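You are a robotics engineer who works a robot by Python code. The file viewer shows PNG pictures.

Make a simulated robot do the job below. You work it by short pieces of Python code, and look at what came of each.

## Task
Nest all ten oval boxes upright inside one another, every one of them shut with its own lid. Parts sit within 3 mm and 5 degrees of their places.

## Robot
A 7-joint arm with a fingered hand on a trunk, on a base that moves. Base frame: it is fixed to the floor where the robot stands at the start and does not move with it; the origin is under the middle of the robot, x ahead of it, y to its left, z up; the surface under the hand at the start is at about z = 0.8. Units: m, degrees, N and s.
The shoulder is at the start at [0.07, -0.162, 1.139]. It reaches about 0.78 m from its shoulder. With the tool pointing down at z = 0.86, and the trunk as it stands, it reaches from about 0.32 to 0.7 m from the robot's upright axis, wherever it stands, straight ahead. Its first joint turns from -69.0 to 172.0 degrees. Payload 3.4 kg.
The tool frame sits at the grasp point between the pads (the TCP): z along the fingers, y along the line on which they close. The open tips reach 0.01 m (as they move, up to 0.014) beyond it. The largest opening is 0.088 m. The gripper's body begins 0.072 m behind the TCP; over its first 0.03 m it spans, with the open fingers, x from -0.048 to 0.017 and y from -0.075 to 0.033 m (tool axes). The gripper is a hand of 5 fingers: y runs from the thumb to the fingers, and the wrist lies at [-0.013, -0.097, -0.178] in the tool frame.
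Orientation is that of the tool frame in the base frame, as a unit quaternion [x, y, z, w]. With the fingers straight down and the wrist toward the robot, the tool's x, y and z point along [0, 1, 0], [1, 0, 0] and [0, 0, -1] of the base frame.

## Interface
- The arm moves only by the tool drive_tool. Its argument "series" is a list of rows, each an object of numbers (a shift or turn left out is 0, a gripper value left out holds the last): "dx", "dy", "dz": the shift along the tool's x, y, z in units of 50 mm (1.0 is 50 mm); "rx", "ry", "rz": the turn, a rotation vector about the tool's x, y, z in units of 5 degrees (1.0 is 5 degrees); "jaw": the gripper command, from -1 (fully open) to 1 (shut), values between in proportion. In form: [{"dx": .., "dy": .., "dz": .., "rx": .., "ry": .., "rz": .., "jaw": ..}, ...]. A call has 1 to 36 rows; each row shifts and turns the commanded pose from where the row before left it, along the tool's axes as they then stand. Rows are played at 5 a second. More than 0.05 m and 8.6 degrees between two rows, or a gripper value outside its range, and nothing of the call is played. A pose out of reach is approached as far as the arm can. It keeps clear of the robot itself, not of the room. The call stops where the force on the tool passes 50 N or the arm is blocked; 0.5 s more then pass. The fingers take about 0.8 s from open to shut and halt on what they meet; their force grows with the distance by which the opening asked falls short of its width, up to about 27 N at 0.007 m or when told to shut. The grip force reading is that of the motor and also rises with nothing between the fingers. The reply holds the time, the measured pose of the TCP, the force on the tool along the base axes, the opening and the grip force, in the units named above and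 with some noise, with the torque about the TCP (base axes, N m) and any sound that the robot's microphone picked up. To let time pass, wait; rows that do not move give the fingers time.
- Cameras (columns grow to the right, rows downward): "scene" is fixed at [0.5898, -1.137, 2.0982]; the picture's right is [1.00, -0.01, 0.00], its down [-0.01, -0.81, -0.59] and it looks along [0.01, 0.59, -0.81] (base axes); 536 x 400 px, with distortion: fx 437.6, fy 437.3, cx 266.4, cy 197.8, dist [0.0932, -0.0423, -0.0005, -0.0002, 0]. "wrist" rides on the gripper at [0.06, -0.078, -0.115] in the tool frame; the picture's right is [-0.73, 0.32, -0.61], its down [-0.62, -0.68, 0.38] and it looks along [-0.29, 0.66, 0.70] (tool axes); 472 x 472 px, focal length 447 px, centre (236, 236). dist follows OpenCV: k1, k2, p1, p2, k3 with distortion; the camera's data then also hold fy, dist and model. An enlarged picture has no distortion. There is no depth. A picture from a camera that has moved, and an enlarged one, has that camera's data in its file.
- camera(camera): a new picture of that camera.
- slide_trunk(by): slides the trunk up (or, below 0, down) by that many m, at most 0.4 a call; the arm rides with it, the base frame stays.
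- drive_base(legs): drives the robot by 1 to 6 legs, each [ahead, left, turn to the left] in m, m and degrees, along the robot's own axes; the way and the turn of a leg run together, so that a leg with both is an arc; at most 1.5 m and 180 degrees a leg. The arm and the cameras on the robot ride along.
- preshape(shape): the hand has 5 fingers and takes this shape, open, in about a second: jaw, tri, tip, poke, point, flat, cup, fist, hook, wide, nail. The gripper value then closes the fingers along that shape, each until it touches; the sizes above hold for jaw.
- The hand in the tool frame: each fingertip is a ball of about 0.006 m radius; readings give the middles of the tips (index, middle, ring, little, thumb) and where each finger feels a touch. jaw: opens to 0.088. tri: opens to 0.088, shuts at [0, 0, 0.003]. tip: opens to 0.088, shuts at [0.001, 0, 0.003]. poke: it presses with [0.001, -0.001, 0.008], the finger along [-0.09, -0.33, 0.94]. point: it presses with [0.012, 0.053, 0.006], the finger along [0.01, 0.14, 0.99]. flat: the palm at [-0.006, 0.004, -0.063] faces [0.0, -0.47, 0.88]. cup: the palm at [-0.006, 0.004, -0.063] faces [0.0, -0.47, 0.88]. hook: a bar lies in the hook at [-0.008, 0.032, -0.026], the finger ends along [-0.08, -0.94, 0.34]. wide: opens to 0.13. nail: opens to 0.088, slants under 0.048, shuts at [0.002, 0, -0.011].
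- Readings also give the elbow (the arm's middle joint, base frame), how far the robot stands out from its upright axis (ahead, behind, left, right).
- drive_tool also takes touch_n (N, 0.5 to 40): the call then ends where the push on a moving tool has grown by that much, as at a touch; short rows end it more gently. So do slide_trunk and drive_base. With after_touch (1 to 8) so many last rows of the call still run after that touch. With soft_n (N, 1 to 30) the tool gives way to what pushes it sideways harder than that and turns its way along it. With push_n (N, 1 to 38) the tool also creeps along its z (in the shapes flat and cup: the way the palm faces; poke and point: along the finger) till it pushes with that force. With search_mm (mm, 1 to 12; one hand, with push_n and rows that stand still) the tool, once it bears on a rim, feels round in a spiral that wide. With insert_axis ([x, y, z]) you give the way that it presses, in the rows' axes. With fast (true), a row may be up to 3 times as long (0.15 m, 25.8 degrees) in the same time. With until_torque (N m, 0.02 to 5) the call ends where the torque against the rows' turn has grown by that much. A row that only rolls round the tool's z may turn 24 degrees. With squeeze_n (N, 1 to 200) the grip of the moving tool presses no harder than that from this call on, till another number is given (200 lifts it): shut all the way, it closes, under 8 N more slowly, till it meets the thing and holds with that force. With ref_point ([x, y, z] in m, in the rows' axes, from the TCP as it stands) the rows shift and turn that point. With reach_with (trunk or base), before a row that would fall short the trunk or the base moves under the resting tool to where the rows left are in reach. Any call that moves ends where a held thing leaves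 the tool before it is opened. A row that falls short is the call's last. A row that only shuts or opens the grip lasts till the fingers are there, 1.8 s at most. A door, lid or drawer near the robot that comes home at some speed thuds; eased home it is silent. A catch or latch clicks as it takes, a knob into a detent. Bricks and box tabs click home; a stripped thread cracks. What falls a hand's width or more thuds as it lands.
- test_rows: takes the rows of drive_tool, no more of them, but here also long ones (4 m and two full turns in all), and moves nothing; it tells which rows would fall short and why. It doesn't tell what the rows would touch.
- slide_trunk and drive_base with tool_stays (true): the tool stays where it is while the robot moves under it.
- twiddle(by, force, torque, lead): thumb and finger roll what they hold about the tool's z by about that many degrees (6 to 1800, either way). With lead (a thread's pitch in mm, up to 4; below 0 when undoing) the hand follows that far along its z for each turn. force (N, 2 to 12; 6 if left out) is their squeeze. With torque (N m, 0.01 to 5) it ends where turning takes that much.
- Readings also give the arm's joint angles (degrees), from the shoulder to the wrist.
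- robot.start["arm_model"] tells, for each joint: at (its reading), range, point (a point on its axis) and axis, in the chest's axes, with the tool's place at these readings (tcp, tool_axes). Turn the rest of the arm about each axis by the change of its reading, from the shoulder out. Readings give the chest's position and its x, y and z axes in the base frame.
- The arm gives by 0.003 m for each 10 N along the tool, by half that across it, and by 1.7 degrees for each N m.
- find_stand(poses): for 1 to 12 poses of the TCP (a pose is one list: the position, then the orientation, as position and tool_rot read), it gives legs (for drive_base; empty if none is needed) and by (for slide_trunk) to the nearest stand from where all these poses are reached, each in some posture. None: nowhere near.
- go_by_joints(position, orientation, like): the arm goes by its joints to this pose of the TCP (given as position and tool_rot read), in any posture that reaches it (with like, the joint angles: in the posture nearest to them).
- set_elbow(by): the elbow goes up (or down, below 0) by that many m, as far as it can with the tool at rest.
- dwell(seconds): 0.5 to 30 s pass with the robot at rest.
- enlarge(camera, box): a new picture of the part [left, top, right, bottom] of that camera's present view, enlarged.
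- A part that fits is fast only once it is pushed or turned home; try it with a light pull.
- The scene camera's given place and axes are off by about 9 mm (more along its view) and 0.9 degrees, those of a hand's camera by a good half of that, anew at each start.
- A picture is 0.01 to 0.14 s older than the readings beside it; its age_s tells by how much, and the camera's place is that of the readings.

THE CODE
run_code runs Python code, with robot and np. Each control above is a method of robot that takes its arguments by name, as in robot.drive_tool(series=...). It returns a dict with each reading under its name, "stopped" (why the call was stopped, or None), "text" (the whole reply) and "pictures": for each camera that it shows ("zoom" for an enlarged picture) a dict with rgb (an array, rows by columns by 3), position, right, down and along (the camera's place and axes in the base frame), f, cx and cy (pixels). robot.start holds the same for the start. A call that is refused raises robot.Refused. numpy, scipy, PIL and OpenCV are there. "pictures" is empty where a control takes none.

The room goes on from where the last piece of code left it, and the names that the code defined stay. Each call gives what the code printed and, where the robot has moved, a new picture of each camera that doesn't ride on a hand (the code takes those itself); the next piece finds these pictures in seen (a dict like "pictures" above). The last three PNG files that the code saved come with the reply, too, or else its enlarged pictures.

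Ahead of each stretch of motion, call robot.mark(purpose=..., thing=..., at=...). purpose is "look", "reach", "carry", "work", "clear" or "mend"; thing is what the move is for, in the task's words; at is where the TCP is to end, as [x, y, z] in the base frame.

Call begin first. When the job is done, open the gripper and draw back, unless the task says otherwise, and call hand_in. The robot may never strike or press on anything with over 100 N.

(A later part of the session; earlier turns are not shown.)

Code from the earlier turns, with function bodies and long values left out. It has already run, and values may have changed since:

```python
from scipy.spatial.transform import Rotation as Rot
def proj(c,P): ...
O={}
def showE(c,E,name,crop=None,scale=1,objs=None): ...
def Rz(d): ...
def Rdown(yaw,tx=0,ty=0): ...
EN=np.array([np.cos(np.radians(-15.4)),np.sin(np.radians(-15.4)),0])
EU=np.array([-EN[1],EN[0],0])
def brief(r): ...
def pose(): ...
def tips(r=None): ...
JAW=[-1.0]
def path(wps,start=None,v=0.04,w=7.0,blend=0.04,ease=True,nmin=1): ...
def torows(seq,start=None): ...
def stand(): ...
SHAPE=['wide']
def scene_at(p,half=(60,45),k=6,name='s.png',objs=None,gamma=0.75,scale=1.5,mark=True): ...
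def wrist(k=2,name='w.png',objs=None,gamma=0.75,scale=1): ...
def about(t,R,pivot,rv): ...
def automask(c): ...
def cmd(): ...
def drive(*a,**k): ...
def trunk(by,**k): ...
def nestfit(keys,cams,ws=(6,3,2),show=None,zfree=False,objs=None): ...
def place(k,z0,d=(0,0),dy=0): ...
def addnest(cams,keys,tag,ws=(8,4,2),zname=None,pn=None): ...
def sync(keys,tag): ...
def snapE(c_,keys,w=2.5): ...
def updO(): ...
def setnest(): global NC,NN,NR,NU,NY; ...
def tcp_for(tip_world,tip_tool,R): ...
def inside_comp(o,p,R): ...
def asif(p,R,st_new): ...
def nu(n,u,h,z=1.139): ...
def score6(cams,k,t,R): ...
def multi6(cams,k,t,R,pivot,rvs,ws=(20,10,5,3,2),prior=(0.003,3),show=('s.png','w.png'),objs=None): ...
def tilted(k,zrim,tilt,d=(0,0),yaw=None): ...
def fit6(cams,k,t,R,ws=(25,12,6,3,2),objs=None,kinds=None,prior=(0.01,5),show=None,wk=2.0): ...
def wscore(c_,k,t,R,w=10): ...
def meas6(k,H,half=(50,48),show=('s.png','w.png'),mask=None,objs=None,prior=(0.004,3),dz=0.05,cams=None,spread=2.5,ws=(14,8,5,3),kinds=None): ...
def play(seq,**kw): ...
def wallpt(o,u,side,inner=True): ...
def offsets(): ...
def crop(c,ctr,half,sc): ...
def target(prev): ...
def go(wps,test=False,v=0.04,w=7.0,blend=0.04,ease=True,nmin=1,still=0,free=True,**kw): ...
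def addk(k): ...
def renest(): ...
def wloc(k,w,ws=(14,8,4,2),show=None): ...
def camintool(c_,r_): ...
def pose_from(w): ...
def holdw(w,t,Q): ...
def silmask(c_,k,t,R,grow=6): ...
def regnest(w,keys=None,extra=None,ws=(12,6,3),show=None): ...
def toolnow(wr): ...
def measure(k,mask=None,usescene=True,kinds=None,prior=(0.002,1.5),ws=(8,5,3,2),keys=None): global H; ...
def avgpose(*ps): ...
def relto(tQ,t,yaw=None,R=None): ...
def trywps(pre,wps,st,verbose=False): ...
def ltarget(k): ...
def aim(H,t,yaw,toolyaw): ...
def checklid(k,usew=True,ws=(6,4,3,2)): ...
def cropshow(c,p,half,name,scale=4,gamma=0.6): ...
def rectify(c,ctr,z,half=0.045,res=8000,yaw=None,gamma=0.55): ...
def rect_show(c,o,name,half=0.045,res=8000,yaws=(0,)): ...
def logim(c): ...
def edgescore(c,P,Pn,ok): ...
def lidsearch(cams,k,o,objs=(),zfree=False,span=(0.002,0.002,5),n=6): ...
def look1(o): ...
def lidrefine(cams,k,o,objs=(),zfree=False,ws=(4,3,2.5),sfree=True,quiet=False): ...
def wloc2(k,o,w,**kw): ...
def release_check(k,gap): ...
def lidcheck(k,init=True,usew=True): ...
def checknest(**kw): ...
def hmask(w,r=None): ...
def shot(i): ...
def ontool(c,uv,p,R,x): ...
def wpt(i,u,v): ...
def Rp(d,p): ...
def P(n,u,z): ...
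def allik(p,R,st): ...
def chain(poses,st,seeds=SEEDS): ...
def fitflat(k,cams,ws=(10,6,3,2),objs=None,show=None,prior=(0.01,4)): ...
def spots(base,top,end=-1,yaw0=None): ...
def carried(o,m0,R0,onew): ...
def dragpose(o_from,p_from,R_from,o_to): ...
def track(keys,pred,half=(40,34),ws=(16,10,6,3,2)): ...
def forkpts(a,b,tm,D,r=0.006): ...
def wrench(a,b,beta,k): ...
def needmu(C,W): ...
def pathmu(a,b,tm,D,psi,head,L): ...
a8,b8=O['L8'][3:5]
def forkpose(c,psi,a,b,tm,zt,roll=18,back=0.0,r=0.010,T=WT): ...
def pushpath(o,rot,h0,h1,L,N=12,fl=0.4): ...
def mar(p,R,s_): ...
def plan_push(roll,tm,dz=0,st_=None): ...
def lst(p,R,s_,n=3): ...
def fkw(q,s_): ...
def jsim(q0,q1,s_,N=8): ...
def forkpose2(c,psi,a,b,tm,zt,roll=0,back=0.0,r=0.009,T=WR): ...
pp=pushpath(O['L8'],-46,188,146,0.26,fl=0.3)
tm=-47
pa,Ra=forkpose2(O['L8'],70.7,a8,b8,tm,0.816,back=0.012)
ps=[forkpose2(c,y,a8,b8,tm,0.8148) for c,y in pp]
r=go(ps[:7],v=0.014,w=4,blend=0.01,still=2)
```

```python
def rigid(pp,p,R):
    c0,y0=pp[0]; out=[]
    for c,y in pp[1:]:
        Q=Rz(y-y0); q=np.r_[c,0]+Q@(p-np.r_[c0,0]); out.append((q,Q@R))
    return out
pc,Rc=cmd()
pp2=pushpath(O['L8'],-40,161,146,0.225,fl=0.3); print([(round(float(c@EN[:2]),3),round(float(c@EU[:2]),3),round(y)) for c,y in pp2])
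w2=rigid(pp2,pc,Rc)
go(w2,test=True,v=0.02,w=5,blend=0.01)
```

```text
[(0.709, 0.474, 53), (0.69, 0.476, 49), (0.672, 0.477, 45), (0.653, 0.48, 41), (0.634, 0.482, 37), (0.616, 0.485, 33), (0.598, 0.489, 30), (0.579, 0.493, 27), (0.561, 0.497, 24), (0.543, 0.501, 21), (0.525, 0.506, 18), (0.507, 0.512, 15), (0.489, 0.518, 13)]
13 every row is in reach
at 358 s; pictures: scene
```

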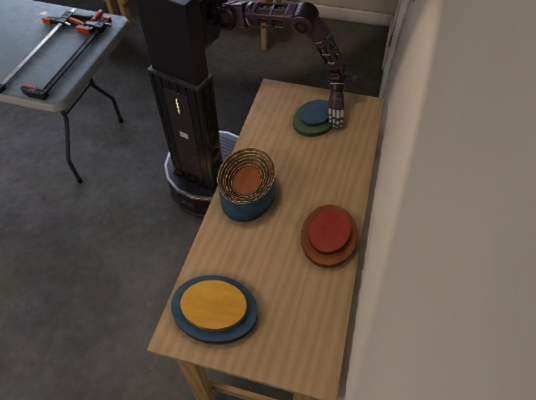

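```python
robot.mark(purpose='work',thing='lid 8 with lid 5 on it: slide to the table edge',at=[float(x) for x in w2[-1][0]])
good={k:O[k].copy() for k in O}
r=go(w2[:8],v=0.011,w=3,blend=0.01,still=2)
print(np.round(tips()[:,2],3),r.get('touch'))
c=track(['L5','L8'],np.r_[pp2[8][0]-0.005*EU[:2],pp2[8][1]+6])
```

```text
t 361.2 stop None p [0.7642, 0.2932, 0.8022] yaw -120.1 zaxis [-0.002 -0.001 -1.   ] F [0.2, -0.4, -0.3] T [0.0, 0.04, 0.03] gap 0.1294 ff 0.1
   q [-18.3, 114.9, -67.0, 106.2, -72.7, 41.4, -9.9] base [0.2861, 0.5246, 60.1] chest [0.2894, 0.5217, 1.138] {'mean force': [0.29, -0.12, -0.06], 'touch': [None, None, [-0.0266, 0.0666, -0.022], None, None], "joints allow a turn about the tool's z of": [260.0, -60.0]}
   rows 18 err mm [ 1.1 -0.6  0.5] deg [-0.22  0.05 -0.32]
[0.815 0.813 0.818 0.835 0.815] [None, None, [-0.0266, 0.0666, -0.022], None, None]
L5 score 47.3/180 along 482.8 far 41.3 yaw -53.4 ztop 0.8405
L5 score 47.3/180 along 482.7 far 41.3 yaw -53.4 ztop 0.8405
L5 score 47.3/180 along 482.7 far 41.3 yaw -53.4 ztop 0.8405
== L5 n 0.5728 u 0.4998 yaw 22.5; off plan 7.9 5.6 mm -0.1 deg
L8 score 61.7/180 along 480.8 far 31.9 yaw -46.9 ztop 0.8223
L8 score 61.7/180 along 480.8 far 31.9 yaw -46.9 ztop 0.8223
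L8 score 61.7/180 along 480.8 far 31.9 yaw -46.9 ztop 0.8223
== L8 n 0.5639 u 0.4971 yaw 28.3; off plan 3.0 5.4 mm -1.4 deg
at 361 s; pictures: scene, s.png
```

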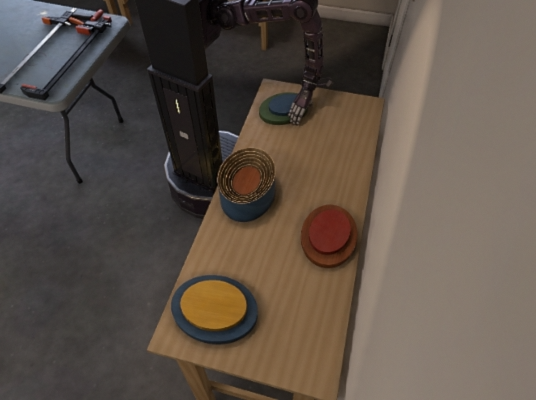

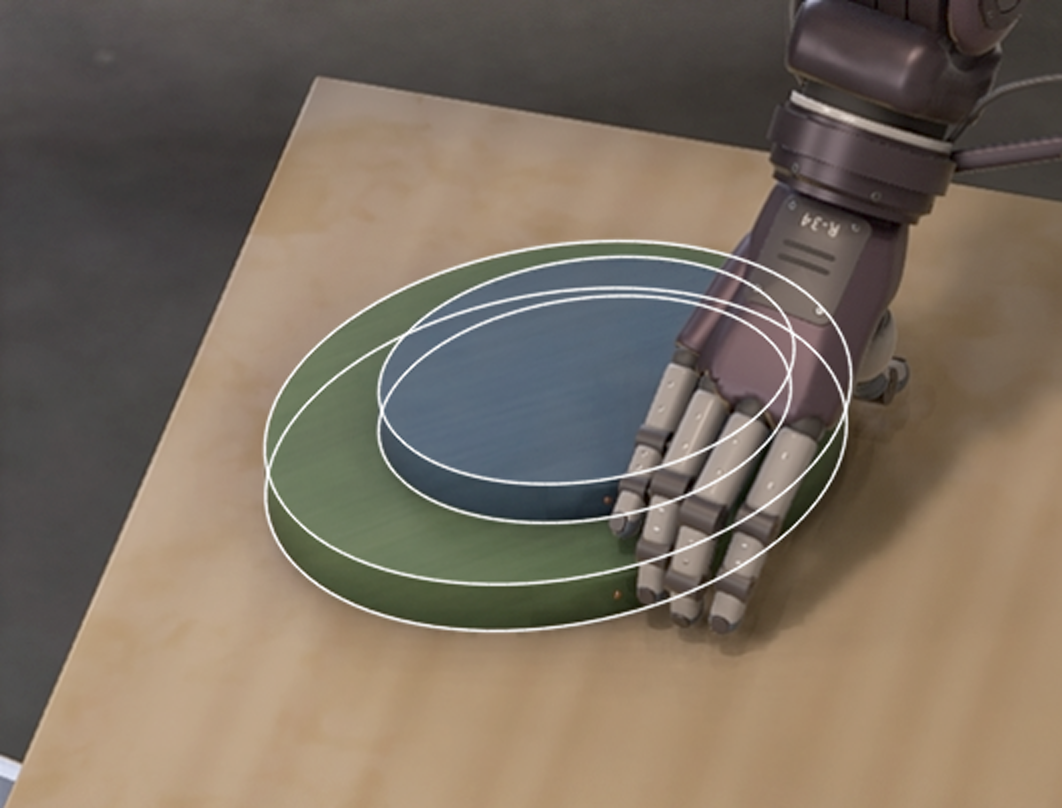

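```python
def edge_n(c,us,n0=0.424,z=0.8,span=0.02):
    from scipy.ndimage import map_coordinates
    out=[]
    img=c['rgb'].astype(float).sum(2)
    for u in us:
        ns=np.linspace(n0-span,n0+span,161); px=proj(c,np.array([P(n,u,z) for n in ns]))
        v=map_coordinates(img,[px[:,1],px[:,0]],order=1); g=np.gradient(np.convolve(v,np.ones(5)/5,'same'))[4:-4]; out.append(ns[4:-4][np.argmax(g)])
    return np.array(out)
c=scene_at(P(0.45,0.45,0.8),half=(45,45),name=None)
print(np.round(edge_n(c,[0.3,0.35,0.4,0.45,0.5,0.55,0.6,0.65]),4))
```

```text
[0.4215 0.4215 0.4215 0.4212 0.4212 0.421  0.421  0.4208]
at 361 s; pictures: 1637_zoom.png, 1638_zoom.png, 1639_zoom.png
```

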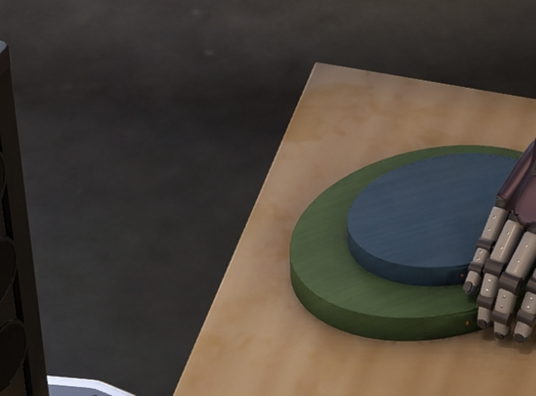

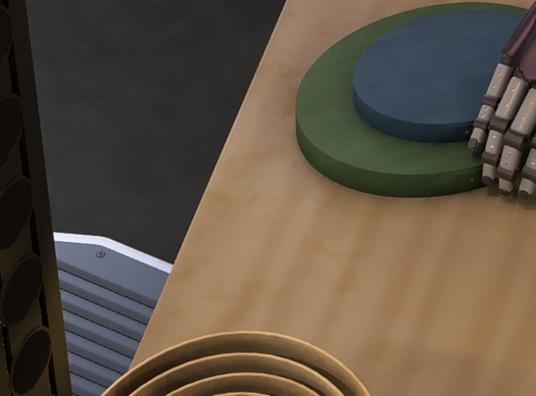

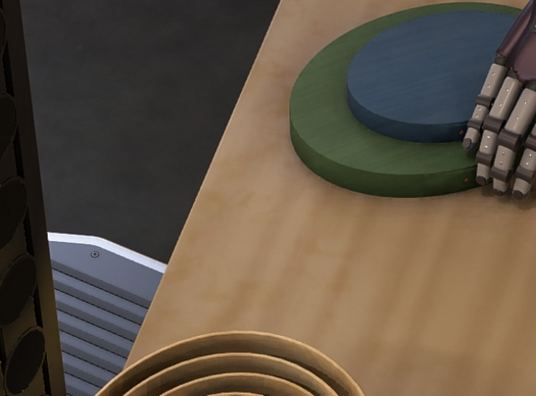

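```python
NE=0.421
pc,Rc=cmd()
pp3=pushpath(O['L8'],-8,157,157,0.0945,N=4,fl=0.3); print([(round(float(c@EN[:2]),3),round(float(c@EU[:2]),3),round(y)) for c,y in pp3])
w3=rigid(pp3,pc,Rc)
go(w3,test=True,v=0.02,w=5,blend=0.01)
t=robot.test_rows(series=torows(path(w3,start=cmd(),v=0.02,w=5,blend=.01),cmd()))['text']
if 'every row' in t:
    robot.mark(purpose='work',thing='lid 8 with lid 5 on it: slide to the table edge',at=[float(x) for x in w3[-1][0]])
    good={k:O[k].copy() for k in O}
    r=go(w3,v=0.010,w=3,blend=0.01,still=2)
    c=track(['L5','L8'],np.r_[pp3[-1][0],pp3[-1][1]+2])
```

```text
[(0.564, 0.497, 28), (0.54, 0.5, 26), (0.517, 0.503, 24), (0.494, 0.506, 22), (0.47, 0.51, 20)]
7 every row is in reach
t 364.2 stop None p [0.6706, 0.319, 0.8036] yaw -128.3 zaxis [ 0.002 -0.005 -1.   ] F [0.7, -0.7, 0.8] T [-0.02, 0.01, 0.05] gap 0.1294 ff 0.1
   q [-24.9, 117.7, -66.1, 125.2, -85.2, 31.6, 17.0] base [0.2861, 0.5246, 60.1] chest [0.29, 0.5203, 1.137] {'mean force': [0.4, -0.24, 0.11], 'touch': [None, None, [-0.0278, 0.0664, -0.0211], None, None], "joints allow a turn about the tool's z of": [260.0, -60.0]}
   rows 14 err mm [-0.3  0.6  1.6] deg [-0.3  -0.26 -0.27]
L5 score 47.7/180 along 502.0 far -49.3 yaw -50.5 ztop 0.8405
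L5 score 45.6/180 along 498.3 far -47.0 yaw -59.7 ztop 0.8405
L5 score 45.6/180 along 498.3 far -47.0 yaw -59.7 ztop 0.8405
== L5 n 0.4818 u 0.5169 yaw 24.5; off plan 2.4 5.5 mm 7.9 deg
L8 score 57.2/172 along 495.5 far -60.8 yaw -54.1 ztop 0.8223
L8 score 56.1/172 along 494.5 far -61.5 yaw -56.7 ztop 0.8223
L8 score 56.1/172 along 494.5 far -61.5 yaw -56.7 ztop 0.8223
== L8 n 0.4701 u 0.5095 yaw 20.9; off plan -0.1 -0.1 mm -1.4 deg
at 364 s; pictures: scene, s.png
```

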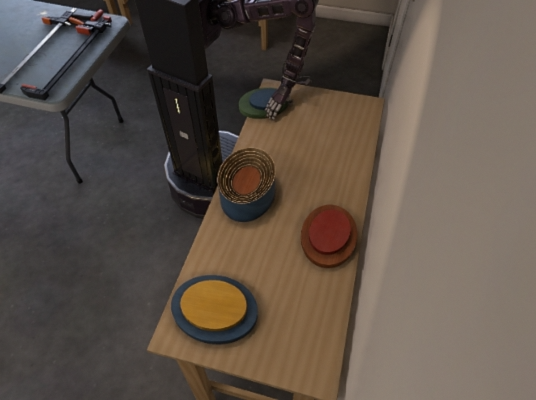

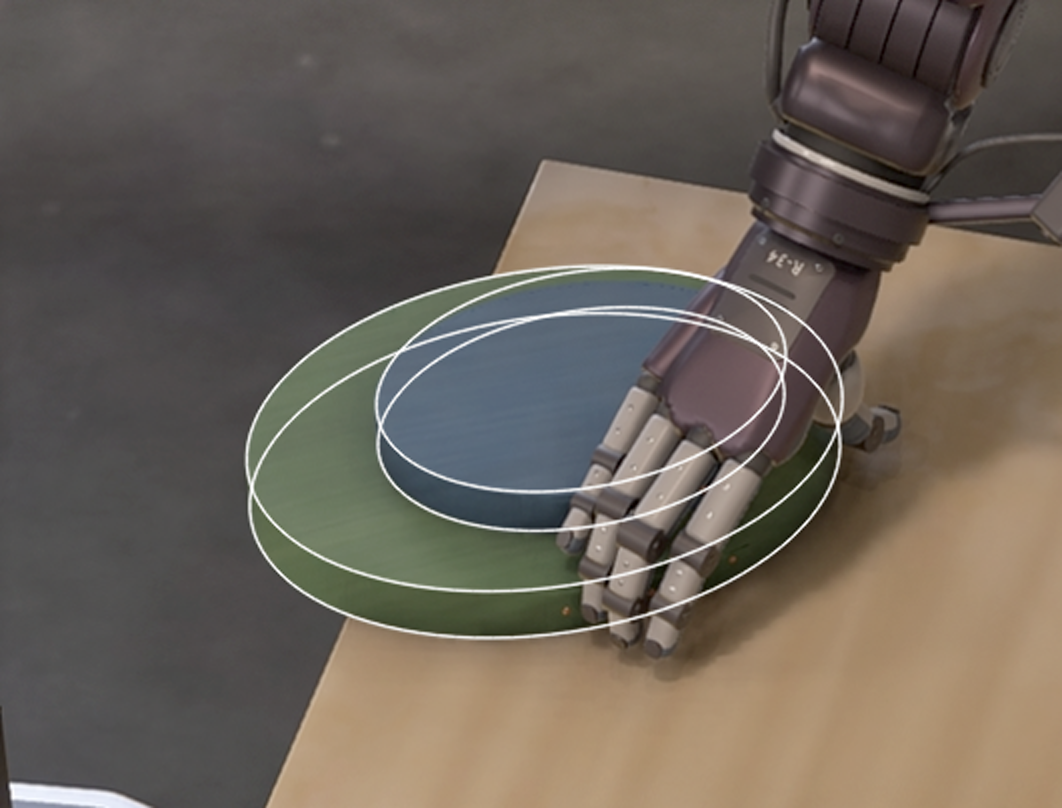

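```python
O['L5'][:2]=P(0.4805,0.511,0)[:2]; O['L5'][2]=15.5
O['L5']=lidrefine([c],'L5',O['L5'],objs=[],quiet=True); o=O['L5']; print(o[:2]@EN[:2],o[:2]@EU[:2],o[2])
v=dict(c); v['rgb']=(255*(c['rgb']/255.)**.7).astype(np.uint8); showE(v,{},'s.png',objs={'L5':O['L5']},scale=2)
cw=wrist(name='w.png',objs={k:O[k] for k in('L5','L8')})
```

```text
0.48401639231755933 0.5130381146481172 15.413837358996117
at 364 s; pictures: s.png, w.png
```

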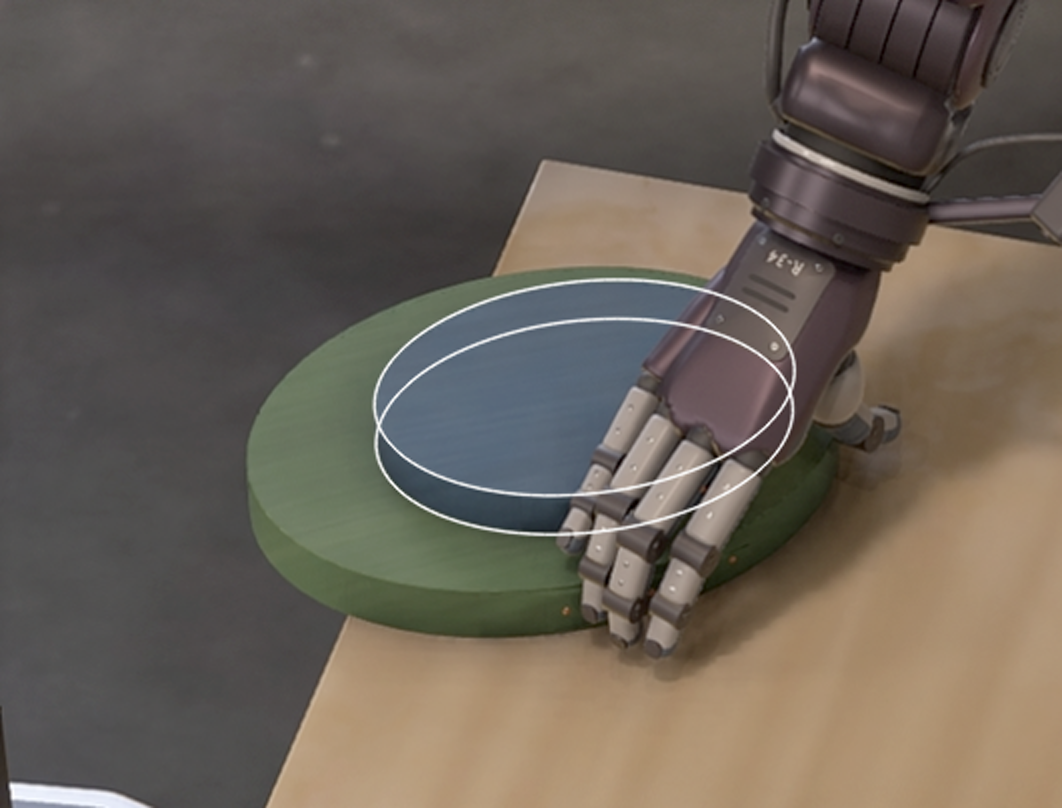

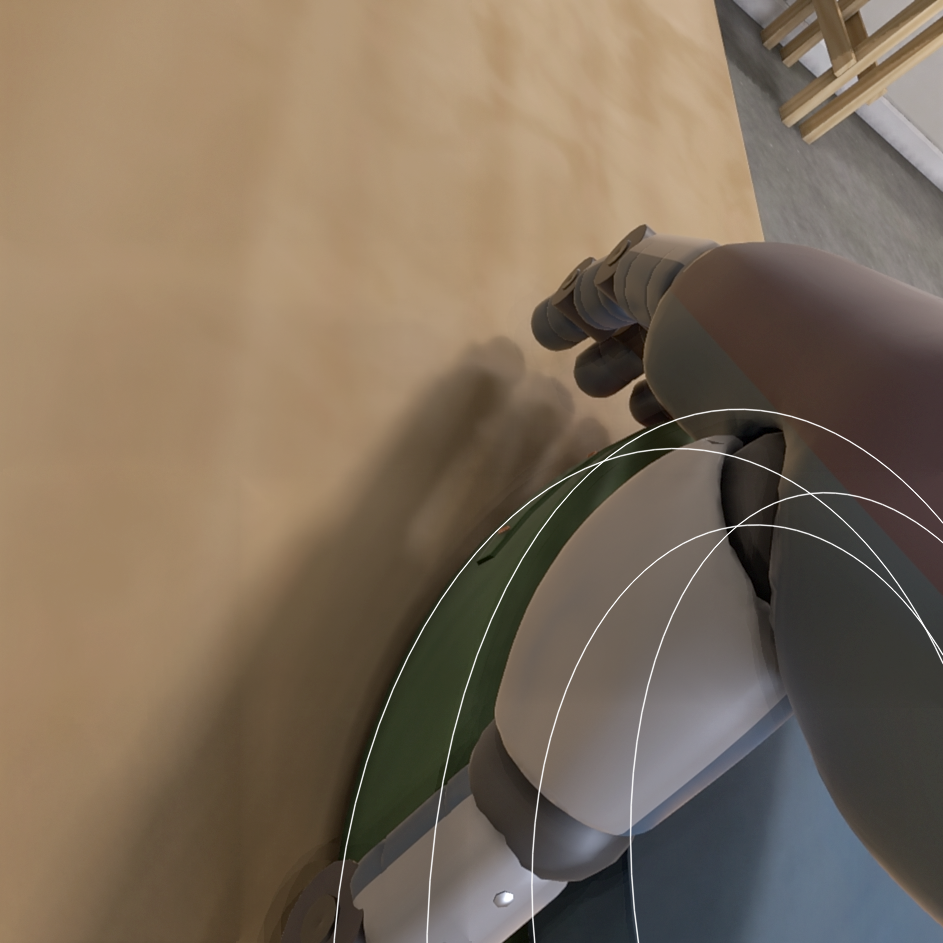

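```python
from scipy.spatial import ConvexHull
def inell(o,pts,m=0):
    q=(pts[:,:2]-o[:2])@Rz(o[2])[:2,:2]; return (q[:,0]/(o[3]-m))**2+(q[:,1]/(o[4]-m))**2<=1
def ring(o,n=720,m=0.001):
    t=np.linspace(0,2*np.pi,n,endpoint=False); return o[:2]+np.c_[(o[3]-m)*np.cos(t),(o[4]-m)*np.sin(t)]@Rz(o[2])[:2,:2].T
def tipmargin(top,base):
    q=ring(top); q=q[inell(base,q,0.0005)]; h=ConvexHull(q); return -(h.equations[:,:2]@top[:2]+h.equations[:,2]).max()
def fingerroom(top,base,d):
    out=[]
    for x in(-0.007,0.007):
        b=top[:2]+Rz(top[2])[:2,:2]@[-top[3]+d,x]; out.append((np.linalg.norm(ring(base,m=0)-b,axis=1).min()*(-1 if inell(base,b[None])[0] else 1) if base is not None else NE-b@EN[:2])-0.006)
    return min(out)
for h in (180,188,195,203,210):
    for L in (0.072,0.078,0.084):
        o=O['L5'].copy(); o[:2]+=L*Rz(h)[:2,0]; print(h,L,'room %.1f tip margin %.1f edge room %.1f'%(fingerroom(o,O['L8'],0.0185)*1e3,tipmargin(o,O['L8'])*1e3,fingerroom(o,None,0.0185)*1e3),'pile CoM inside %.1f'%(((o[:2]*32+O['L8'][:2]*67)/99@EN[:2]-NE)*1e3))
TT=np.array([[0,-50,1.5],[-9,50,3.5]])/1000.
a5,b5=O['L5'][3:5]
pa,Ra=forkpose2(O['L5'],O['L5'][2],a5,b5,0,0.833,back=0.010,r=0.0065,T=TT); pb,Rb=forkpose2(O['L5'],O['L5'][2],a5,b5,0,0.833,r=0.0065,T=TT); print(pa,np.degrees(np.arctan2(Ra[1,1],Ra[0,1])))
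p0,R0=cmd()
go([(p0+[0,0,0.06]+0.005*EN,R0),(pa+[0,0,0.035],Ra),(pa,Ra),(pb+0.08*Rz(195)[:,0],Rb)],test=True)
```

```text
180 0.072 room -2.0 tip margin 26.1 edge room 47.7 pile CoM inside 31.2
180 0.078 room 3.9 tip margin 18.2 edge room 53.5 pile CoM inside 29.3
180 0.084 room 9.9 tip margin 11.1 edge room 59.3 pile CoM inside 27.4
188 0.072 room -1.1 tip margin 29.3 edge room 44.4 pile CoM inside 32.3
188 0.078 room 4.8 tip margin 21.2 edge room 49.9 pile CoM inside 30.5
188 0.084 room 10.8 tip margin 13.5 edge room 55.4 pile CoM inside 28.7
195 0.072 room -0.3 tip margin 29.4 edge room 40.4 pile CoM inside 33.5
195 0.078 room 5.7 tip margin 21.2 edge room 45.6 pile CoM inside 31.9
195 0.084 room 11.6 tip margin 14.0 edge room 50.7 pile CoM inside 30.2
203 0.072 room -1.2 tip margin 27.0 edge room 34.7 pile CoM inside 35.4
203 0.078 room 4.8 tip margin 18.9 edge room 39.4 pile CoM inside 33.9
203 0.084 room 10.8 tip margin 11.5 edge room 44.1 pile CoM inside 32.3
210 0.072 room -2.1 tip margin 22.0 edge room 28.8 pile CoM inside 37.3
210 0.078 room 3.9 tip margin 14.7 edge room 33.0 pile CoM inside 35.9
210 0.084 room 9.9 tip margin 7.6 edge room 37.3 pile CoM inside 34.6
[0.66744948 0.38430522 0.8355    ] -69.44339808311967
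16 would fall short: row 8, 9, 10, 11, 13, 14, 15, 16 (row 8: joint 4 at its end (1 is at the shoulder); short by 0.012 m and 6.0 degrees; the last pose is in reach with the trunk moved by 0.1 m; with reach_with the robot looks for a place from which the rows are in reach)
at 364 s; pictures: scene
```

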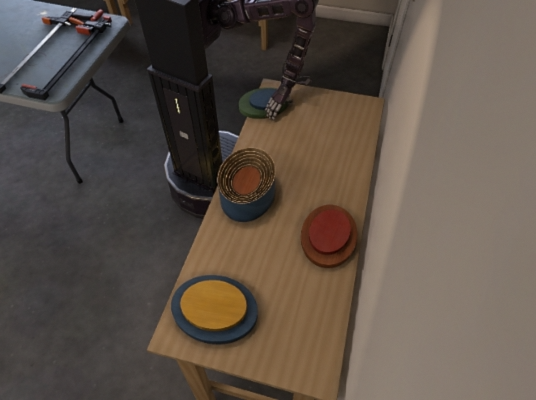

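```python
robot.mark(purpose='reach',thing='lid 5',at=[float(x) for x in pa])
r=trunk(0.16)
r=brief(robot.preshape(shape='tri')); SHAPE[0]='tri'; JAW[0]=-1; print(r['fingertips'])
c=scene_at(np.r_[O['L8'][:2],0.83],half=(40,34),name=None)
for k,ob in(('L5',[]),('L8',['L5'])):
    O[k]=lidrefine([c],k,O[k],objs=ob,quiet=True); o=O[k]; print(k,o[:2]@EN[:2],o[:2]@EU[:2],o[2])
v=dict(c); v['rgb']=(255*(c['rgb']/255.)**.7).astype(np.uint8); showE(v,{},'s.png',objs={k:O[k] for k in('L5','L8')},scale=2)
pa,Ra=forkpose2(O['L5'],O['L5'][2],a5,b5,0,0.833,back=0.010,r=0.0065,T=TT); pb,Rb=forkpose2(O['L5'],O['L5'][2],a5,b5,0,0.833,r=0.0065,T=TT)
go([(pa+[0,0,0.035],Ra),(pa,Ra),(pb+0.08*Rz(195)[:,0],Rb)],test=True)
```

```text
t 366.7 stop None p [0.6704, 0.3188, 0.9605] yaw -128.3 zaxis [-0.001 -0.004 -1.   ] F [0.4, -0.7, 0.5] T [0.04, 0.03, 0.02] gap 0.1294 ff 0.0
   q [-24.8, 117.6, -66.1, 125.3, -85.5, 31.8, 17.3] base [0.2861, 0.5246, 60.1] chest [0.2901, 0.5195, 1.2976] 
t 367.6 stop None p [0.6705, 0.3189, 0.961] yaw -128.3 zaxis [ 0.002 -0.005 -1.   ] F [-0.4, 0.0, 0.2] T [-0.02, -0.01, -0.02] gap 0.0865 ff 0.0
   q [-24.8, 117.7, -66.1, 125.3, -85.4, 31.7, 17.3] base [0.2861, 0.5246, 60.1] chest [0.29, 0.5196, 1.2976] 
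[[0.0066, 0.0519, 0.0008], [-0.0071, 0.0515, 0.0031], [-0.021, -0.0057, -0.0417], [-0.03, -0.0066, -0.0469], [0.0021, -0.0513, 0.0011]]
L5 0.48419454074503543 0.5130477291164175 14.787312307580907
L8 0.4699646696237704 0.5095534868598339 20.62387928853709
14 every row is in reach
at 368 s; pictures: scene, s.png
```

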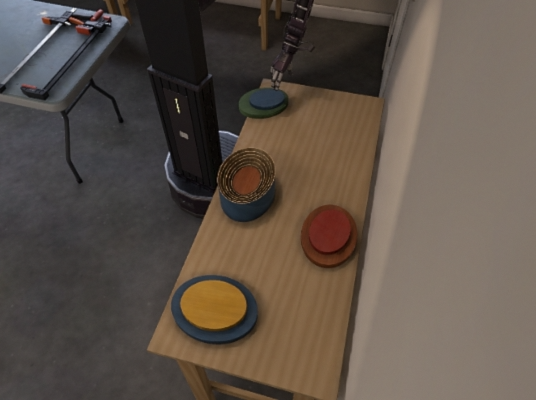

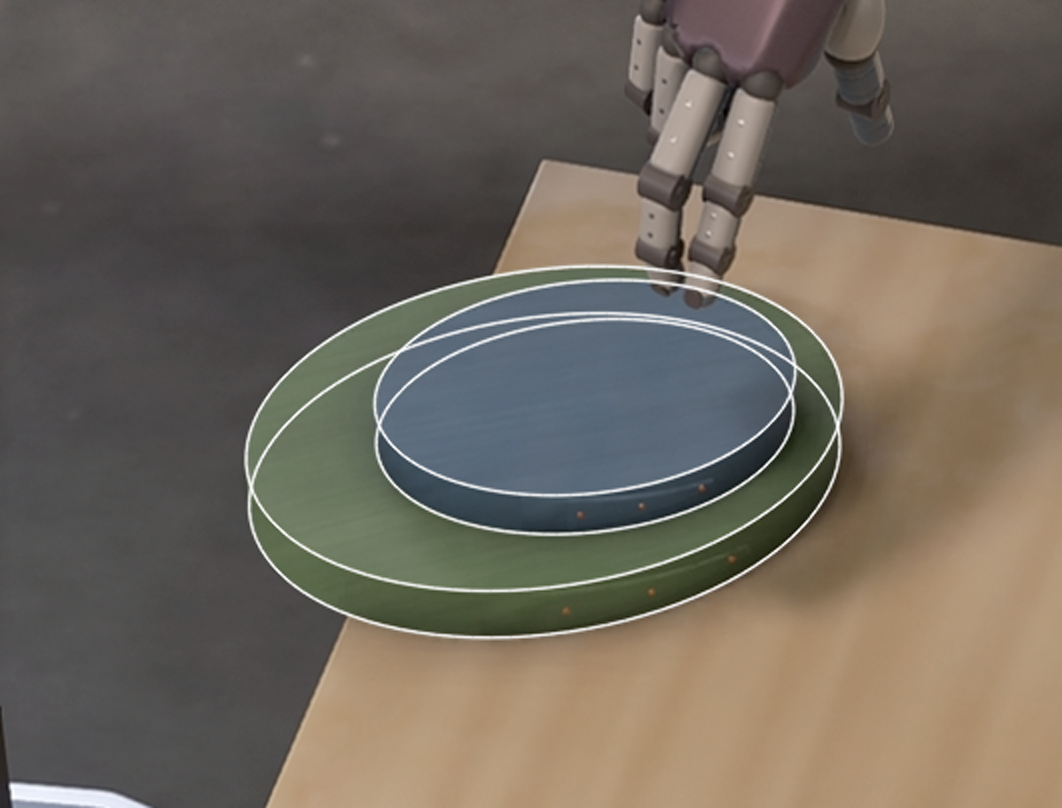

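```python
TT=np.array([[0,-50.5,1.3],[-8.5,50.5,3.4]])/1000.
pa,Ra=forkpose2(O['L5'],O['L5'][2],a5,b5,0,0.8335,back=0.010,r=0.0065,T=TT); pb,Rb=forkpose2(O['L5'],O['L5'][2],a5,b5,0,0.8335,r=0.0065,T=TT)
r=go([(pa+[0,0,0.035],Ra),(pa,Ra)],v=0.03,w=8,blend=0.03,still=2)
print(np.round(tips()[:,2],4),r.get('touch'))
c=scene_at(np.r_[O['L8'][:2],0.83],half=(40,34),name='s.png',objs={k:O[k] for k in('L5','L8')},scale=2)
cw=wrist(name='w.png',objs={k:O[k] for k in('L5','L8')})
```

```text
t 370.4 stop None p [0.6672, 0.383, 0.8364] yaw -70.2 zaxis [-0.004  0.001 -1.   ] F [-0.6, 0.1, -0.1] T [-0.02, 0.03, 0.01] gap 0.0807 ff 0.0
   q [-29.1, 79.6, -46.1, 123.2, -148.6, 80.3, 12.6] base [0.2861, 0.5246, 60.1] chest [0.2897, 0.5195, 1.2976] {'mean force': [-0.04, 0.3, -0.62], "joints allow a turn about the tool's z of": [300.0, -10.0]}
   rows 13 err mm [ 0.4 -0.2  0.6] deg [0.07 0.25 0.21]
[0.8336 0.8315 0.883  0.8873 0.8358] None
at 374 s; pictures: scene, s.png, w.png
```

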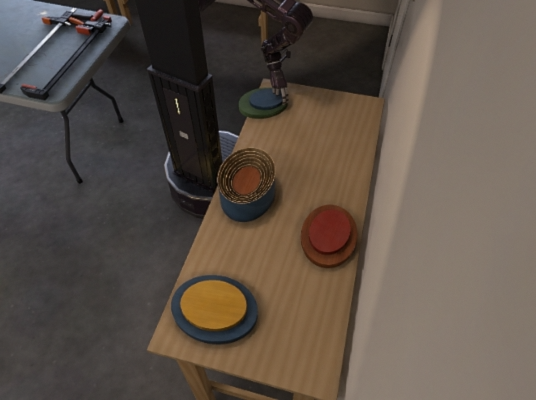

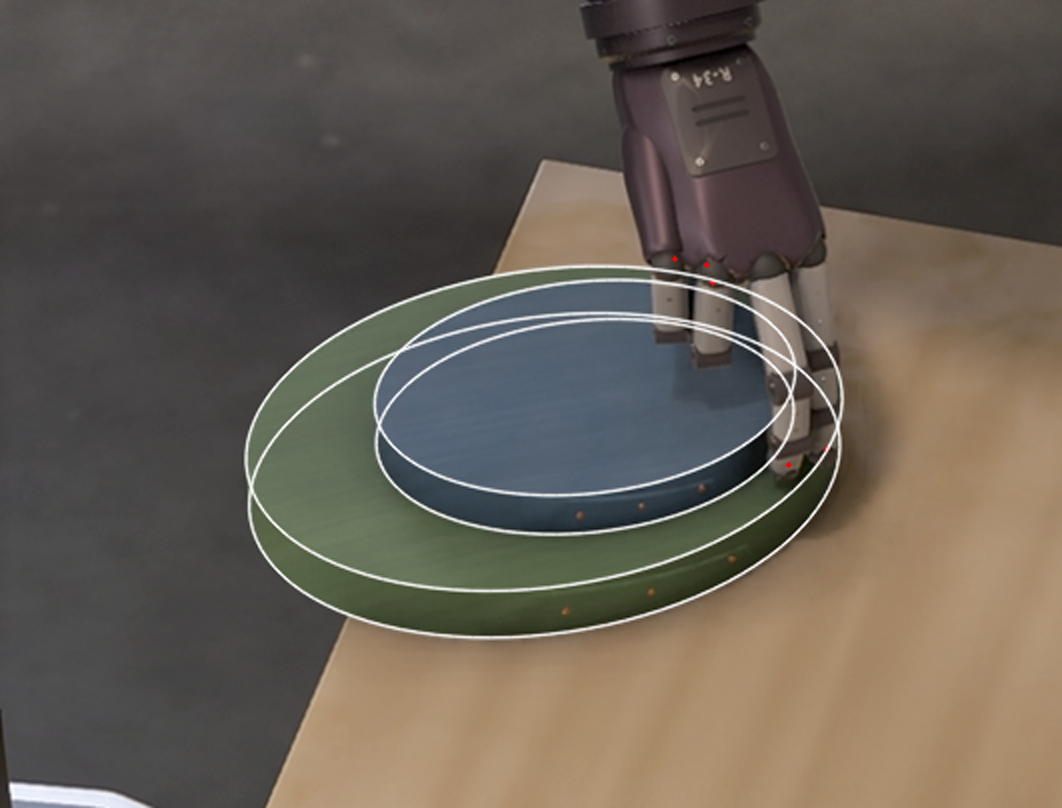

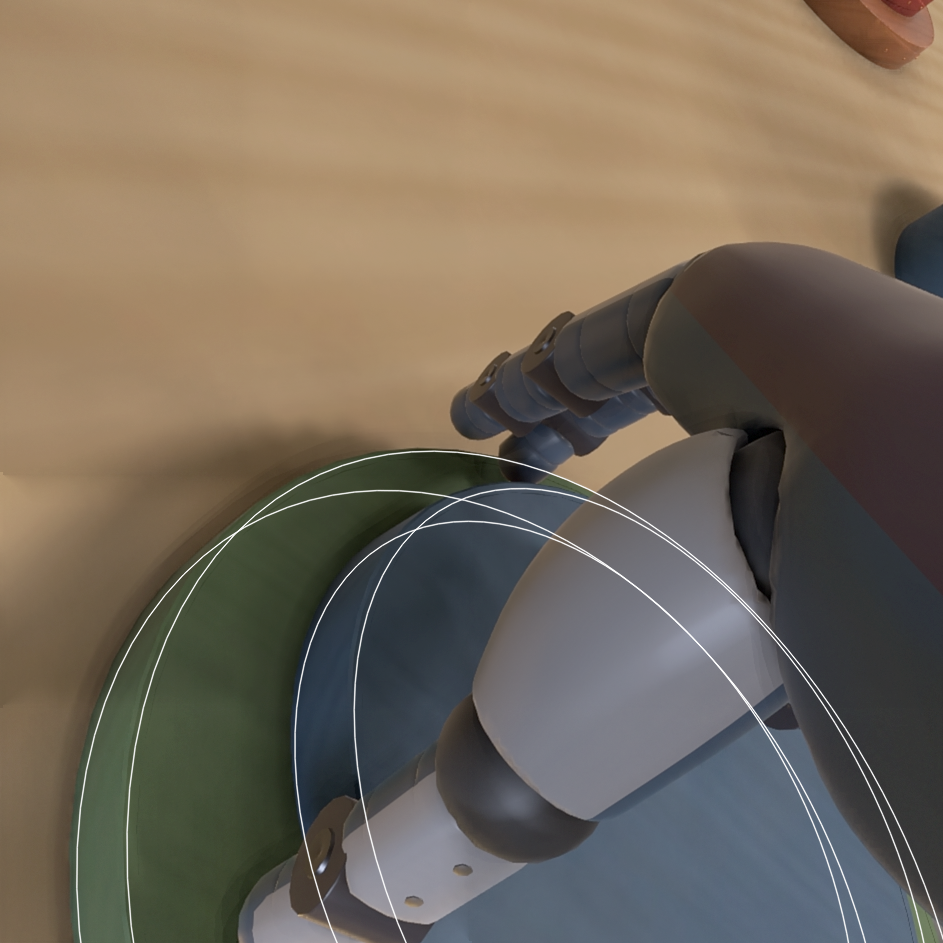

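```python
pc,Rc=cmd(); hd=Rz(195)[:,0]
tgt=pc+(pb-pa)+0.075*hd
go([(tgt,Rc)],test=True)
robot.mark(purpose='work',thing='lid 5: slide it to overhang',at=[float(x) for x in tgt])
good={k:O[k].copy() for k in O}
r=go([(pc+(pb-pa),Rc),(tgt,Rc)],v=0.009,blend=0.005,still=2); print(r.get('touch'))
O['L5'][:2]+=0.075*hd[:2]
def refit(keys,half=(40,34),span=(0.005,0.005,4)):
    c=scene_at(np.r_[O[keys[-1]][:2],0.83],half=half,name=None)
    for i,k in enumerate(keys):
        pr=O[k].copy(); o=lidsearch([c],k,O[k],objs=keys[:i],span=span,n=3) if span else O[k]
        O[k]=lidrefine([c],k,o,objs=keys[:i],quiet=True); d=O[k]-pr
        print('==',k,'n %.4f u %.4f yaw %.1f; off plan %.1f %.1f mm %.1f deg'%(O[k][:2]@EN[:2],O[k][:2]@EU[:2],O[k][2],d[:2]@EN[:2]*1e3,d[:2]@EU[:2]*1e3,d[2]))
    v=dict(c); v['rgb']=(255*(c['rgb']/255.)**.7).astype(np.uint8); showE(v,{},'s.png',objs={k:O[k] for k in keys},scale=2); return c
c=refit(['L5','L8'],half=(46,34))
print('room %.1f tip margin %.1f'%(fingerroom(O['L5'],O['L8'],0.0185)*1e3,tipmargin(O['L5'],O['L8'])*1e3))
```

```text
5 every row is in reach
t 379.0 stop None p [0.5839, 0.3624, 0.8372] yaw -70.1 zaxis [-0.001  0.004 -1.   ] F [0.1, -0.3, -0.2] T [-0.07, -0.02, 0.0] gap 0.0807 ff 0.0
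   q [27.1, 72.1, -123.3, 129.9, -156.8, 81.4, 42.3] base [0.2861, 0.5246, 60.1] chest [0.2898, 0.5199, 1.2983] {'mean force': [0.14, -0.23, -0.18], "joints allow a turn about the tool's z of": [110.0, 0.0]}
   rows 14 err mm [-1.1  1.3  1. ] deg [ 0.18 -0.12  0.19]
None
L5 score 63.2/180 along 460.9 far -114.3 yaw -63.3 ztop 0.8405
L5 score 63.2/180 along 460.9 far -114.3 yaw -63.3 ztop 0.8405
L5 score 63.1/180 along 461.5 far -114.7 yaw -61.5 ztop 0.8405
== L5 n 0.4180 u 0.4749 yaw 14.9; off plan -1.5 -0.2 mm 0.1 deg
L8 score 41.8/127 along 495.4 far -61.8 yaw -54.5 ztop 0.8223
L8 score 41.8/127 along 495.4 far -61.8 yaw -54.5 ztop 0.8223
L8 score 41.7/127 along 495.3 far -61.4 yaw -55.7 ztop 0.8223
== L8 n 0.4698 u 0.5098 yaw 20.8; off plan -0.1 0.2 mm 0.2 deg
room 3.7 tip margin 24.0
at 380 s; pictures: scene, s.png
```

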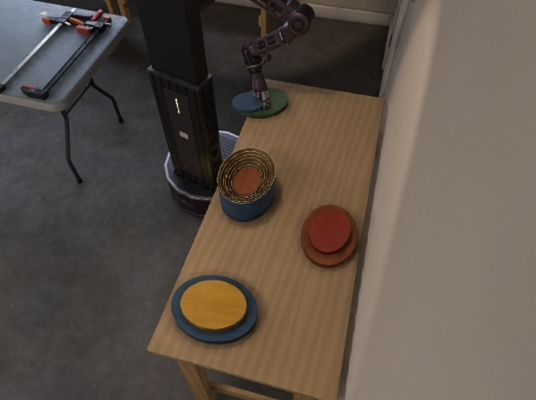

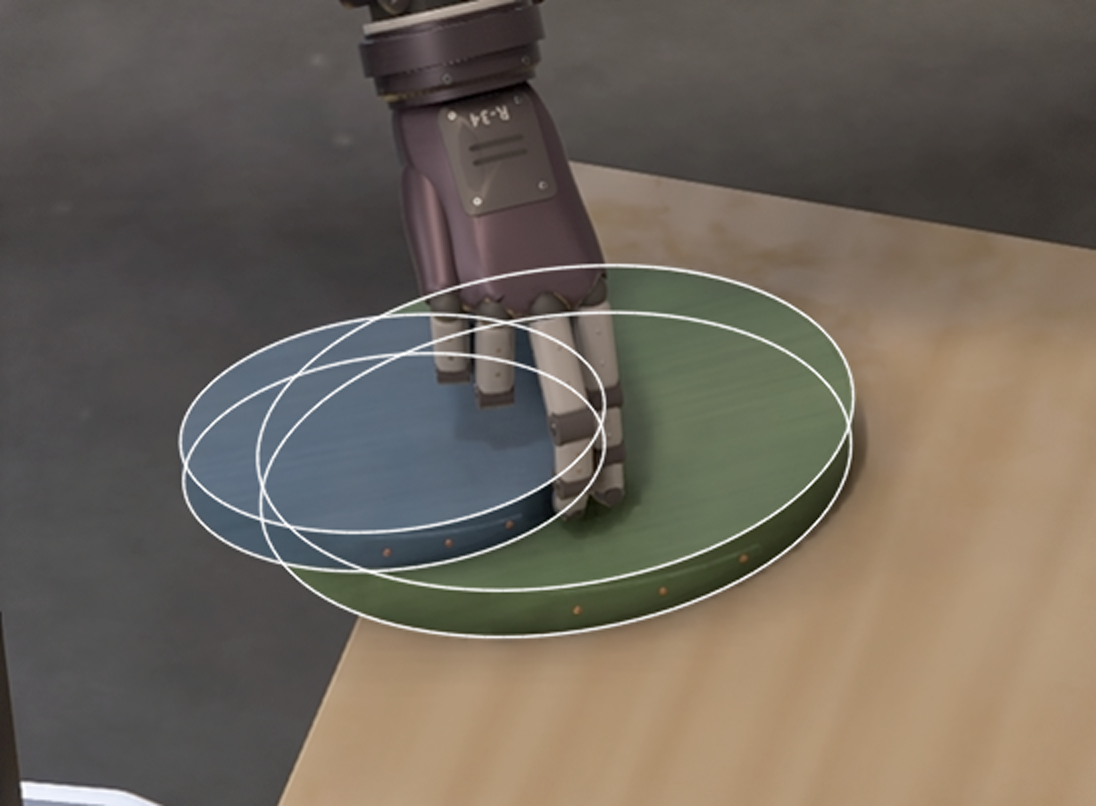

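```python
def pinchpose(o,d,pitch=0,back=0.0,dz=0.0):
    R=Rp(o[2] if np.cos(np.radians(o[2]-20))>0 else o[2]-180,pitch); ax=R[:,2].copy(); ax[2]=0; ax/=np.linalg.norm(ax)
    c=np.r_[o[:2],o[6]-0.0017+dz]-ax*(o[3]-d+back)      # middle between the balls
    return c-R@np.array([-0.001,0,0.003]),R
o=O['L5'].copy(); o[:2]+=0.0045*hd[:2]
pk,Rk=pinchpose(o,0.0185); pk0,_=pinchpose(o,0.0185,back=0.05)
pc,Rc=cmd()
pre=[(pc+0.0045*hd,Rc),(pc+0.002*hd+[0,0,0.055],Rc)]
lay=[(P(0.543,-0.045,0.99),Rp(76,10)),(P(0.543,-0.045,0.925),Rp(76,14)),(P(0.543,-0.055,0.935),Rp(76,30))]
for s_ in [(0.0,0.6,15),(0.04,0.6,15),(0.0,0.66,15),(-0.04,0.6,15),(0.0,0.62,30),(0.0,0.62,0)]:
    S_=nu(*s_,1.298); print(s_,chain([(pk0,Rk),(pk,Rk),(pk+[0,0,0.12],Rk)],S_),trywps(pre,[(pk0,Rk),(pk,Rk),(pk+[0,0,0.12],Rk)],S_))
```

```text
(0.0, 0.6, 15) (np.float64(11.261891369734286), array([-55.,   3.,  27., 104., -79.,  25., -90.]), array([ -50.,   -5.,   43.,  133., -115.,   48.,  -49.]), np.float64(1.1)) (17, 'would fall short: row 1, 3, 4, 5, 6, 7, 8, 9, 10, 11, 12, 13 (row 1: joint 3, 6 at its end (1 is at the shoulder); short by 0.011 m and 0.0 degrees; another posture of the arm reaches the last pose; with reach_with the robot looks')
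(0.04, 0.6, 15) (np.float64(9.082758634909943), array([-57.,  -5.,  31., 104., -76.,  32., -99.]), array([ -57.,  -11.,   42.,  134., -108.,   45.,  -58.]), np.float64(1.11)) (17, 'would fall short: row 1, 3, 4, 5, 6, 7, 8, 9, 10, 11, 12, 13 (row 1: joint 3, 6 at its end (1 is at the shoulder); short by 0.011 m and 0.0 degrees; another posture of the arm reaches the last pose; with reach_with the robot looks')
(0.0, 0.66, 15) (np.float64(15.405265491887576), array([-51.,   1.,  41.,  96., -76.,  41., -95.]), array([ -49.,   -3.,   54.,  125., -101.,   54.,  -59.]), np.float64(1.09)) (17, 'would fall short: row 1, 3, 4, 5, 6, 7, 8, 9, 10, 11, 12, 13, 14 (row 1: joint 3, 6 at its end (1 is at the shoulder); short by 0.011 m and 0.0 degrees; another posture of the arm reaches the last pose; with reach_with the robot l')
(-0.04, 0.6, 15) (np.float64(13.860593091244425), array([-23.,  70., -67., 103., -75., -57., -39.]), array([-14.,  91., -72., 130., -61., -60., -47.]), np.float64(1.17)) (17, 'would fall short: row 1, 3, 4, 5, 6, 7, 8, 9, 10, 11, 12, 13 (row 1: joint 3, 6 at its end (1 is at the shoulder); short by 0.011 m and 0.0 degrees; another posture of the arm reaches the last pose; with reach_with the robot looks')
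(0.0, 0.62, 30) (np.float64(6.758631649400446), array([ -52.,  -12.,   50.,   96.,  -72.,   41., -100.]), array([-53., -16.,  60., 126., -97.,  50., -62.]), np.float64(1.1)) (18, 'would fall short: row 1, 3, 4, 5, 6, 7, 8, 9, 10, 11, 12, 13, 14 (row 1: joint 3, 6 at its end (1 is at the shoulder); short by 0.011 m and 0.0 degrees; the last pose is in reach with the trunk moved by 0.05 m; with reach_with the')
(0.0, 0.62, 0) (np.float64(11.871020988533871), array([-49.,  48., -14., 105.,  82.,  14., 132.]), array([-26.,  86., -50., 132., 123.,  45., 116.]), np.float64(1.14)) (17, 'would fall short: row 1, 3, 4, 5, 6, 7, 8, 9, 10, 11, 12, 13 (row 1: joint 3, 6 at its end (1 is at the shoulder); short by 0.01 m and 0.0 degrees; another posture of the arm reaches the last pose; with reach_with the robot looks ')
at 387 s; pictures: scene
```

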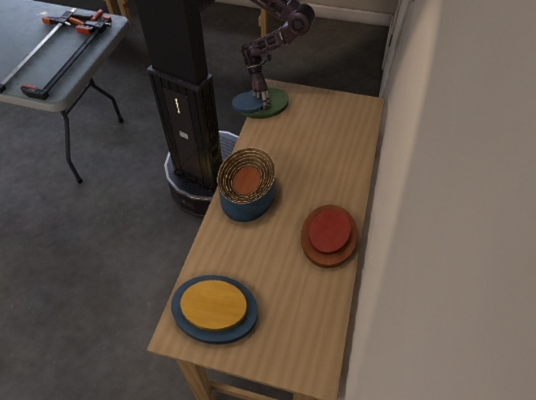

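```python
def T_(wps,start=None,v=0.04,w=7):
    start=start or cmd(); rows=torows(path(wps,start=start,v=v,w=w,ease=False,blend=0.0),start); return len(rows),robot.test_rows(series=rows[:36])['text'].split('\nfingertips')[0][:170]
for tx,ty in((2,0),(-2,0),(0,2),(0,-2)):
    print(tx,ty,T_([(pc+0.0045*hd,Rc@Rot.from_euler('XY',[tx,ty],degrees=True).as_matrix())]))
```

```text
2 0 (1, 'every row is in reach')
-2 0 (1, 'every row is in reach')
0 2 (1, 'every row is in reach')
0 -2 (1, 'every row is in reach')
at 390 s; pictures: scene
```

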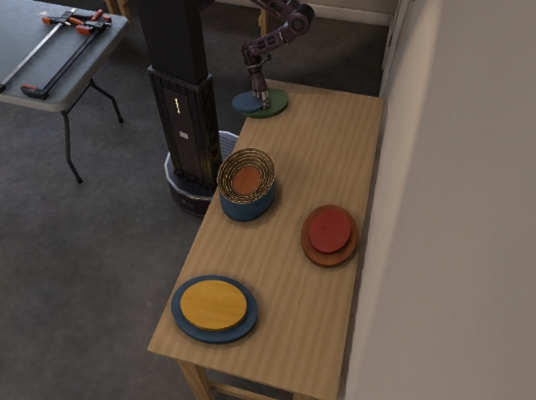

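```python
p1=pc+0.0045*hd
for tx,ty,dy in((3,0,0),(-3,0,0),(0,3,0),(0,-3,0),(3,0,-3)):
    print(tx,ty,dy,T_([(p1,Rc),(p1-0.004*hd+[0,0,0.025],Rz(dy)@Rc@Rot.from_euler('XY',[tx,ty],degrees=True).as_matrix())]))
for yaw,tx,z in((-90,15,0.08),(-100,30,0.09),(-110,30,0.09)):
    pre=[(p1,Rc),(p1-0.004*hd+[0,0,0.025],Rdown(-73,4)),(p1+[0,0,z]+0.01*EN,Rdown(yaw,tx))]
    print(yaw,tx,T_(pre))
    for s_ in [(0.0,0.6,15),(-0.04,0.62,15),(-0.04,0.66,15),(-0.04,0.62,0)]:
        S_=nu(*s_,1.298); print('   ',s_,np.round([(lambda q:(q@EN,q@EU))(asif2) for asif2 in [np.r_[S_[:2],0]+Rz(S_[2]-stand()[2])@(pre[-1][0]-np.r_[stand()[:2],0])]],3),trywps(pre,[(pk0,Rk),(pk,Rk),(pk+[0,0,0.12],Rk)],S_))
```

```text
3 0 0 (1, 'every row is in reach')
-3 0 0 (1, 'every row is in reach')
0 3 0 (1, 'would fall short: row 1 (row 1: joint 3, 6 at its end (1 is at the shoulder); short by 0.008 m and 1.0 degrees; another posture of the arm reaches the last pose; with rea')
0 -3 0 (1, 'every row is in reach')
3 0 -3 (1, 'every row is in reach')
-90 15 (4, 'every row is in reach')
    (0.0, 0.6, 15) [[0.18  0.311]] (17, 'would fall short: row 5, 6, 7, 8, 9, 10, 11, 12, 13, 14, 16, 17 (row 5: joint 3, 4, 5 at its end (1 is at the shoulder); short by 0.014 m and 6.0 degrees; another posture of the arm reaches the last pose; with reach_with the robot')
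    (-0.04, 0.62, 15) [[0.14  0.331]] (17, 'would fall short: row 5, 6, 7, 8, 9, 10, 11, 12, 13, 14, 16, 17 (row 5: joint 3, 5 at its end (1 is at the shoulder); short by 0.008 m and 3.0 degrees; another posture of the arm reaches the last pose; with reach_with the robot lo')
    (-0.04, 0.66, 15) [[0.14  0.371]] (17, 'would fall short: row 5, 6, 7, 8, 9, 10, 11, 12, 13, 14, 17 (row 5: joint 3, 5 at its end (1 is at the shoulder); short by 0.005 m and 2.0 degrees; another posture of the arm reaches the last pose; with reach_with the robot looks ')
    (-0.04, 0.62, 0) [[0.059 0.294]] (16, 'would fall short: row 6, 7, 8, 9, 10, 11, 12, 13, 16 (row 6: joint 3, 5 at its end (1 is at the shoulder); short by 0.032 m and 8.0 degrees; another posture of the arm reaches the last pose; with reach_with the robot looks for a p')
-100 30 (7, 'would fall short: row 3, 4, 5, 6, 7 (row 3: joint 5 at its end (1 is at the shoulder); short by 0.011 m and 6.0 degrees; another posture of the arm reaches the last pose;')
    (0.0, 0.6, 15) [[0.18  0.311]] (17, 'would fall short: row 2, 3, 4, 5, 6, 7, 8, 9, 10, 11, 12, 13 (row 2: joint 5 at its end (1 is at the shoulder); short by 0.007 m and 4.0 degrees; another posture of the arm reaches the last pose; with reach_with the robot looks fo')
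    (-0.04, 0.62, 15) [[0.14  0.331]] (17, 'would fall short: row 2, 3, 4, 5, 6, 7, 8, 9, 10, 11, 12, 13 (row 2: joint 5 at its end (1 is at the shoulder); short by 0.007 m and 4.0 degrees; another posture of the arm reaches the last pose; with reach_with the robot looks fo')
    (-0.04, 0.66, 15) [[0.14  0.371]] (17, 'would fall short: row 2, 3, 4, 5, 6, 7, 8, 9, 10, 11, 12, 13 (row 2: joint 5 at its end (1 is at the shoulder); short by 0.007 m and 4.0 degrees; another posture of the arm reaches the last pose; with reach_with the robot looks fo')
    (-0.04, 0.62, 0) [[0.059 0.294]] (16, 'would fall short: row 2, 3, 4, 5, 7 (row 2: joint 5 at its end (1 is at the shoulder); short by 0.008 m and 5.0 degrees; another posture of the arm reaches the last pose; with reach_with the robot looks for a place from which the ')
-110 30 (8, 'would fall short: row 3, 4, 5, 6 (row 3: joint 5 at its end (1 is at the shoulder); short by 0.005 m and 3.0 degrees; another posture of the arm reaches the last pose; wi')
    (0.0, 0.6, 15) [[0.18  0.311]] (17, 'would fall short: row 3, 4, 5, 6, 7, 8, 9, 10, 11, 12, 13 (row 3: joint 5 at its end (1 is at the shoulder); short by 0.01 m and 7.0 degrees; another posture of the arm reaches the last pose; with reach_with the robot looks for a ')
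    (-0.04, 0.62, 15) [[0.14  0.331]] (17, 'would fall short: row 3, 4, 5, 6, 7, 8, 9, 10, 11, 12, 13 (row 3: joint 5 at its end (1 is at the shoulder); short by 0.01 m and 7.0 degrees; another posture of the arm reaches the last pose; with reach_with the robot looks for a ')
    (-0.04, 0.66, 15) [[0.14  0.371]] (17, 'would fall short: row 3, 4, 5, 6, 7, 8, 9, 10, 11, 12, 13 (row 3: joint 5 at its end (1 is at the shoulder); short by 0.01 m and 7.0 degrees; another posture of the arm reaches the last pose; with reach_with the robot looks for a ')
    (-0.04, 0.62, 0) [[0.059 0.294]] (17, 'would fall short: row 3, 4, 5, 7, 8, 9, 10, 11, 12, 13, 14 (row 3: joint 5 at its end (1 is at the shoulder); short by 0.01 m and 7.0 degrees; another posture of the arm reaches the last pose; with reach_with the robot looks for a')
at 396 s; pictures: scene
```

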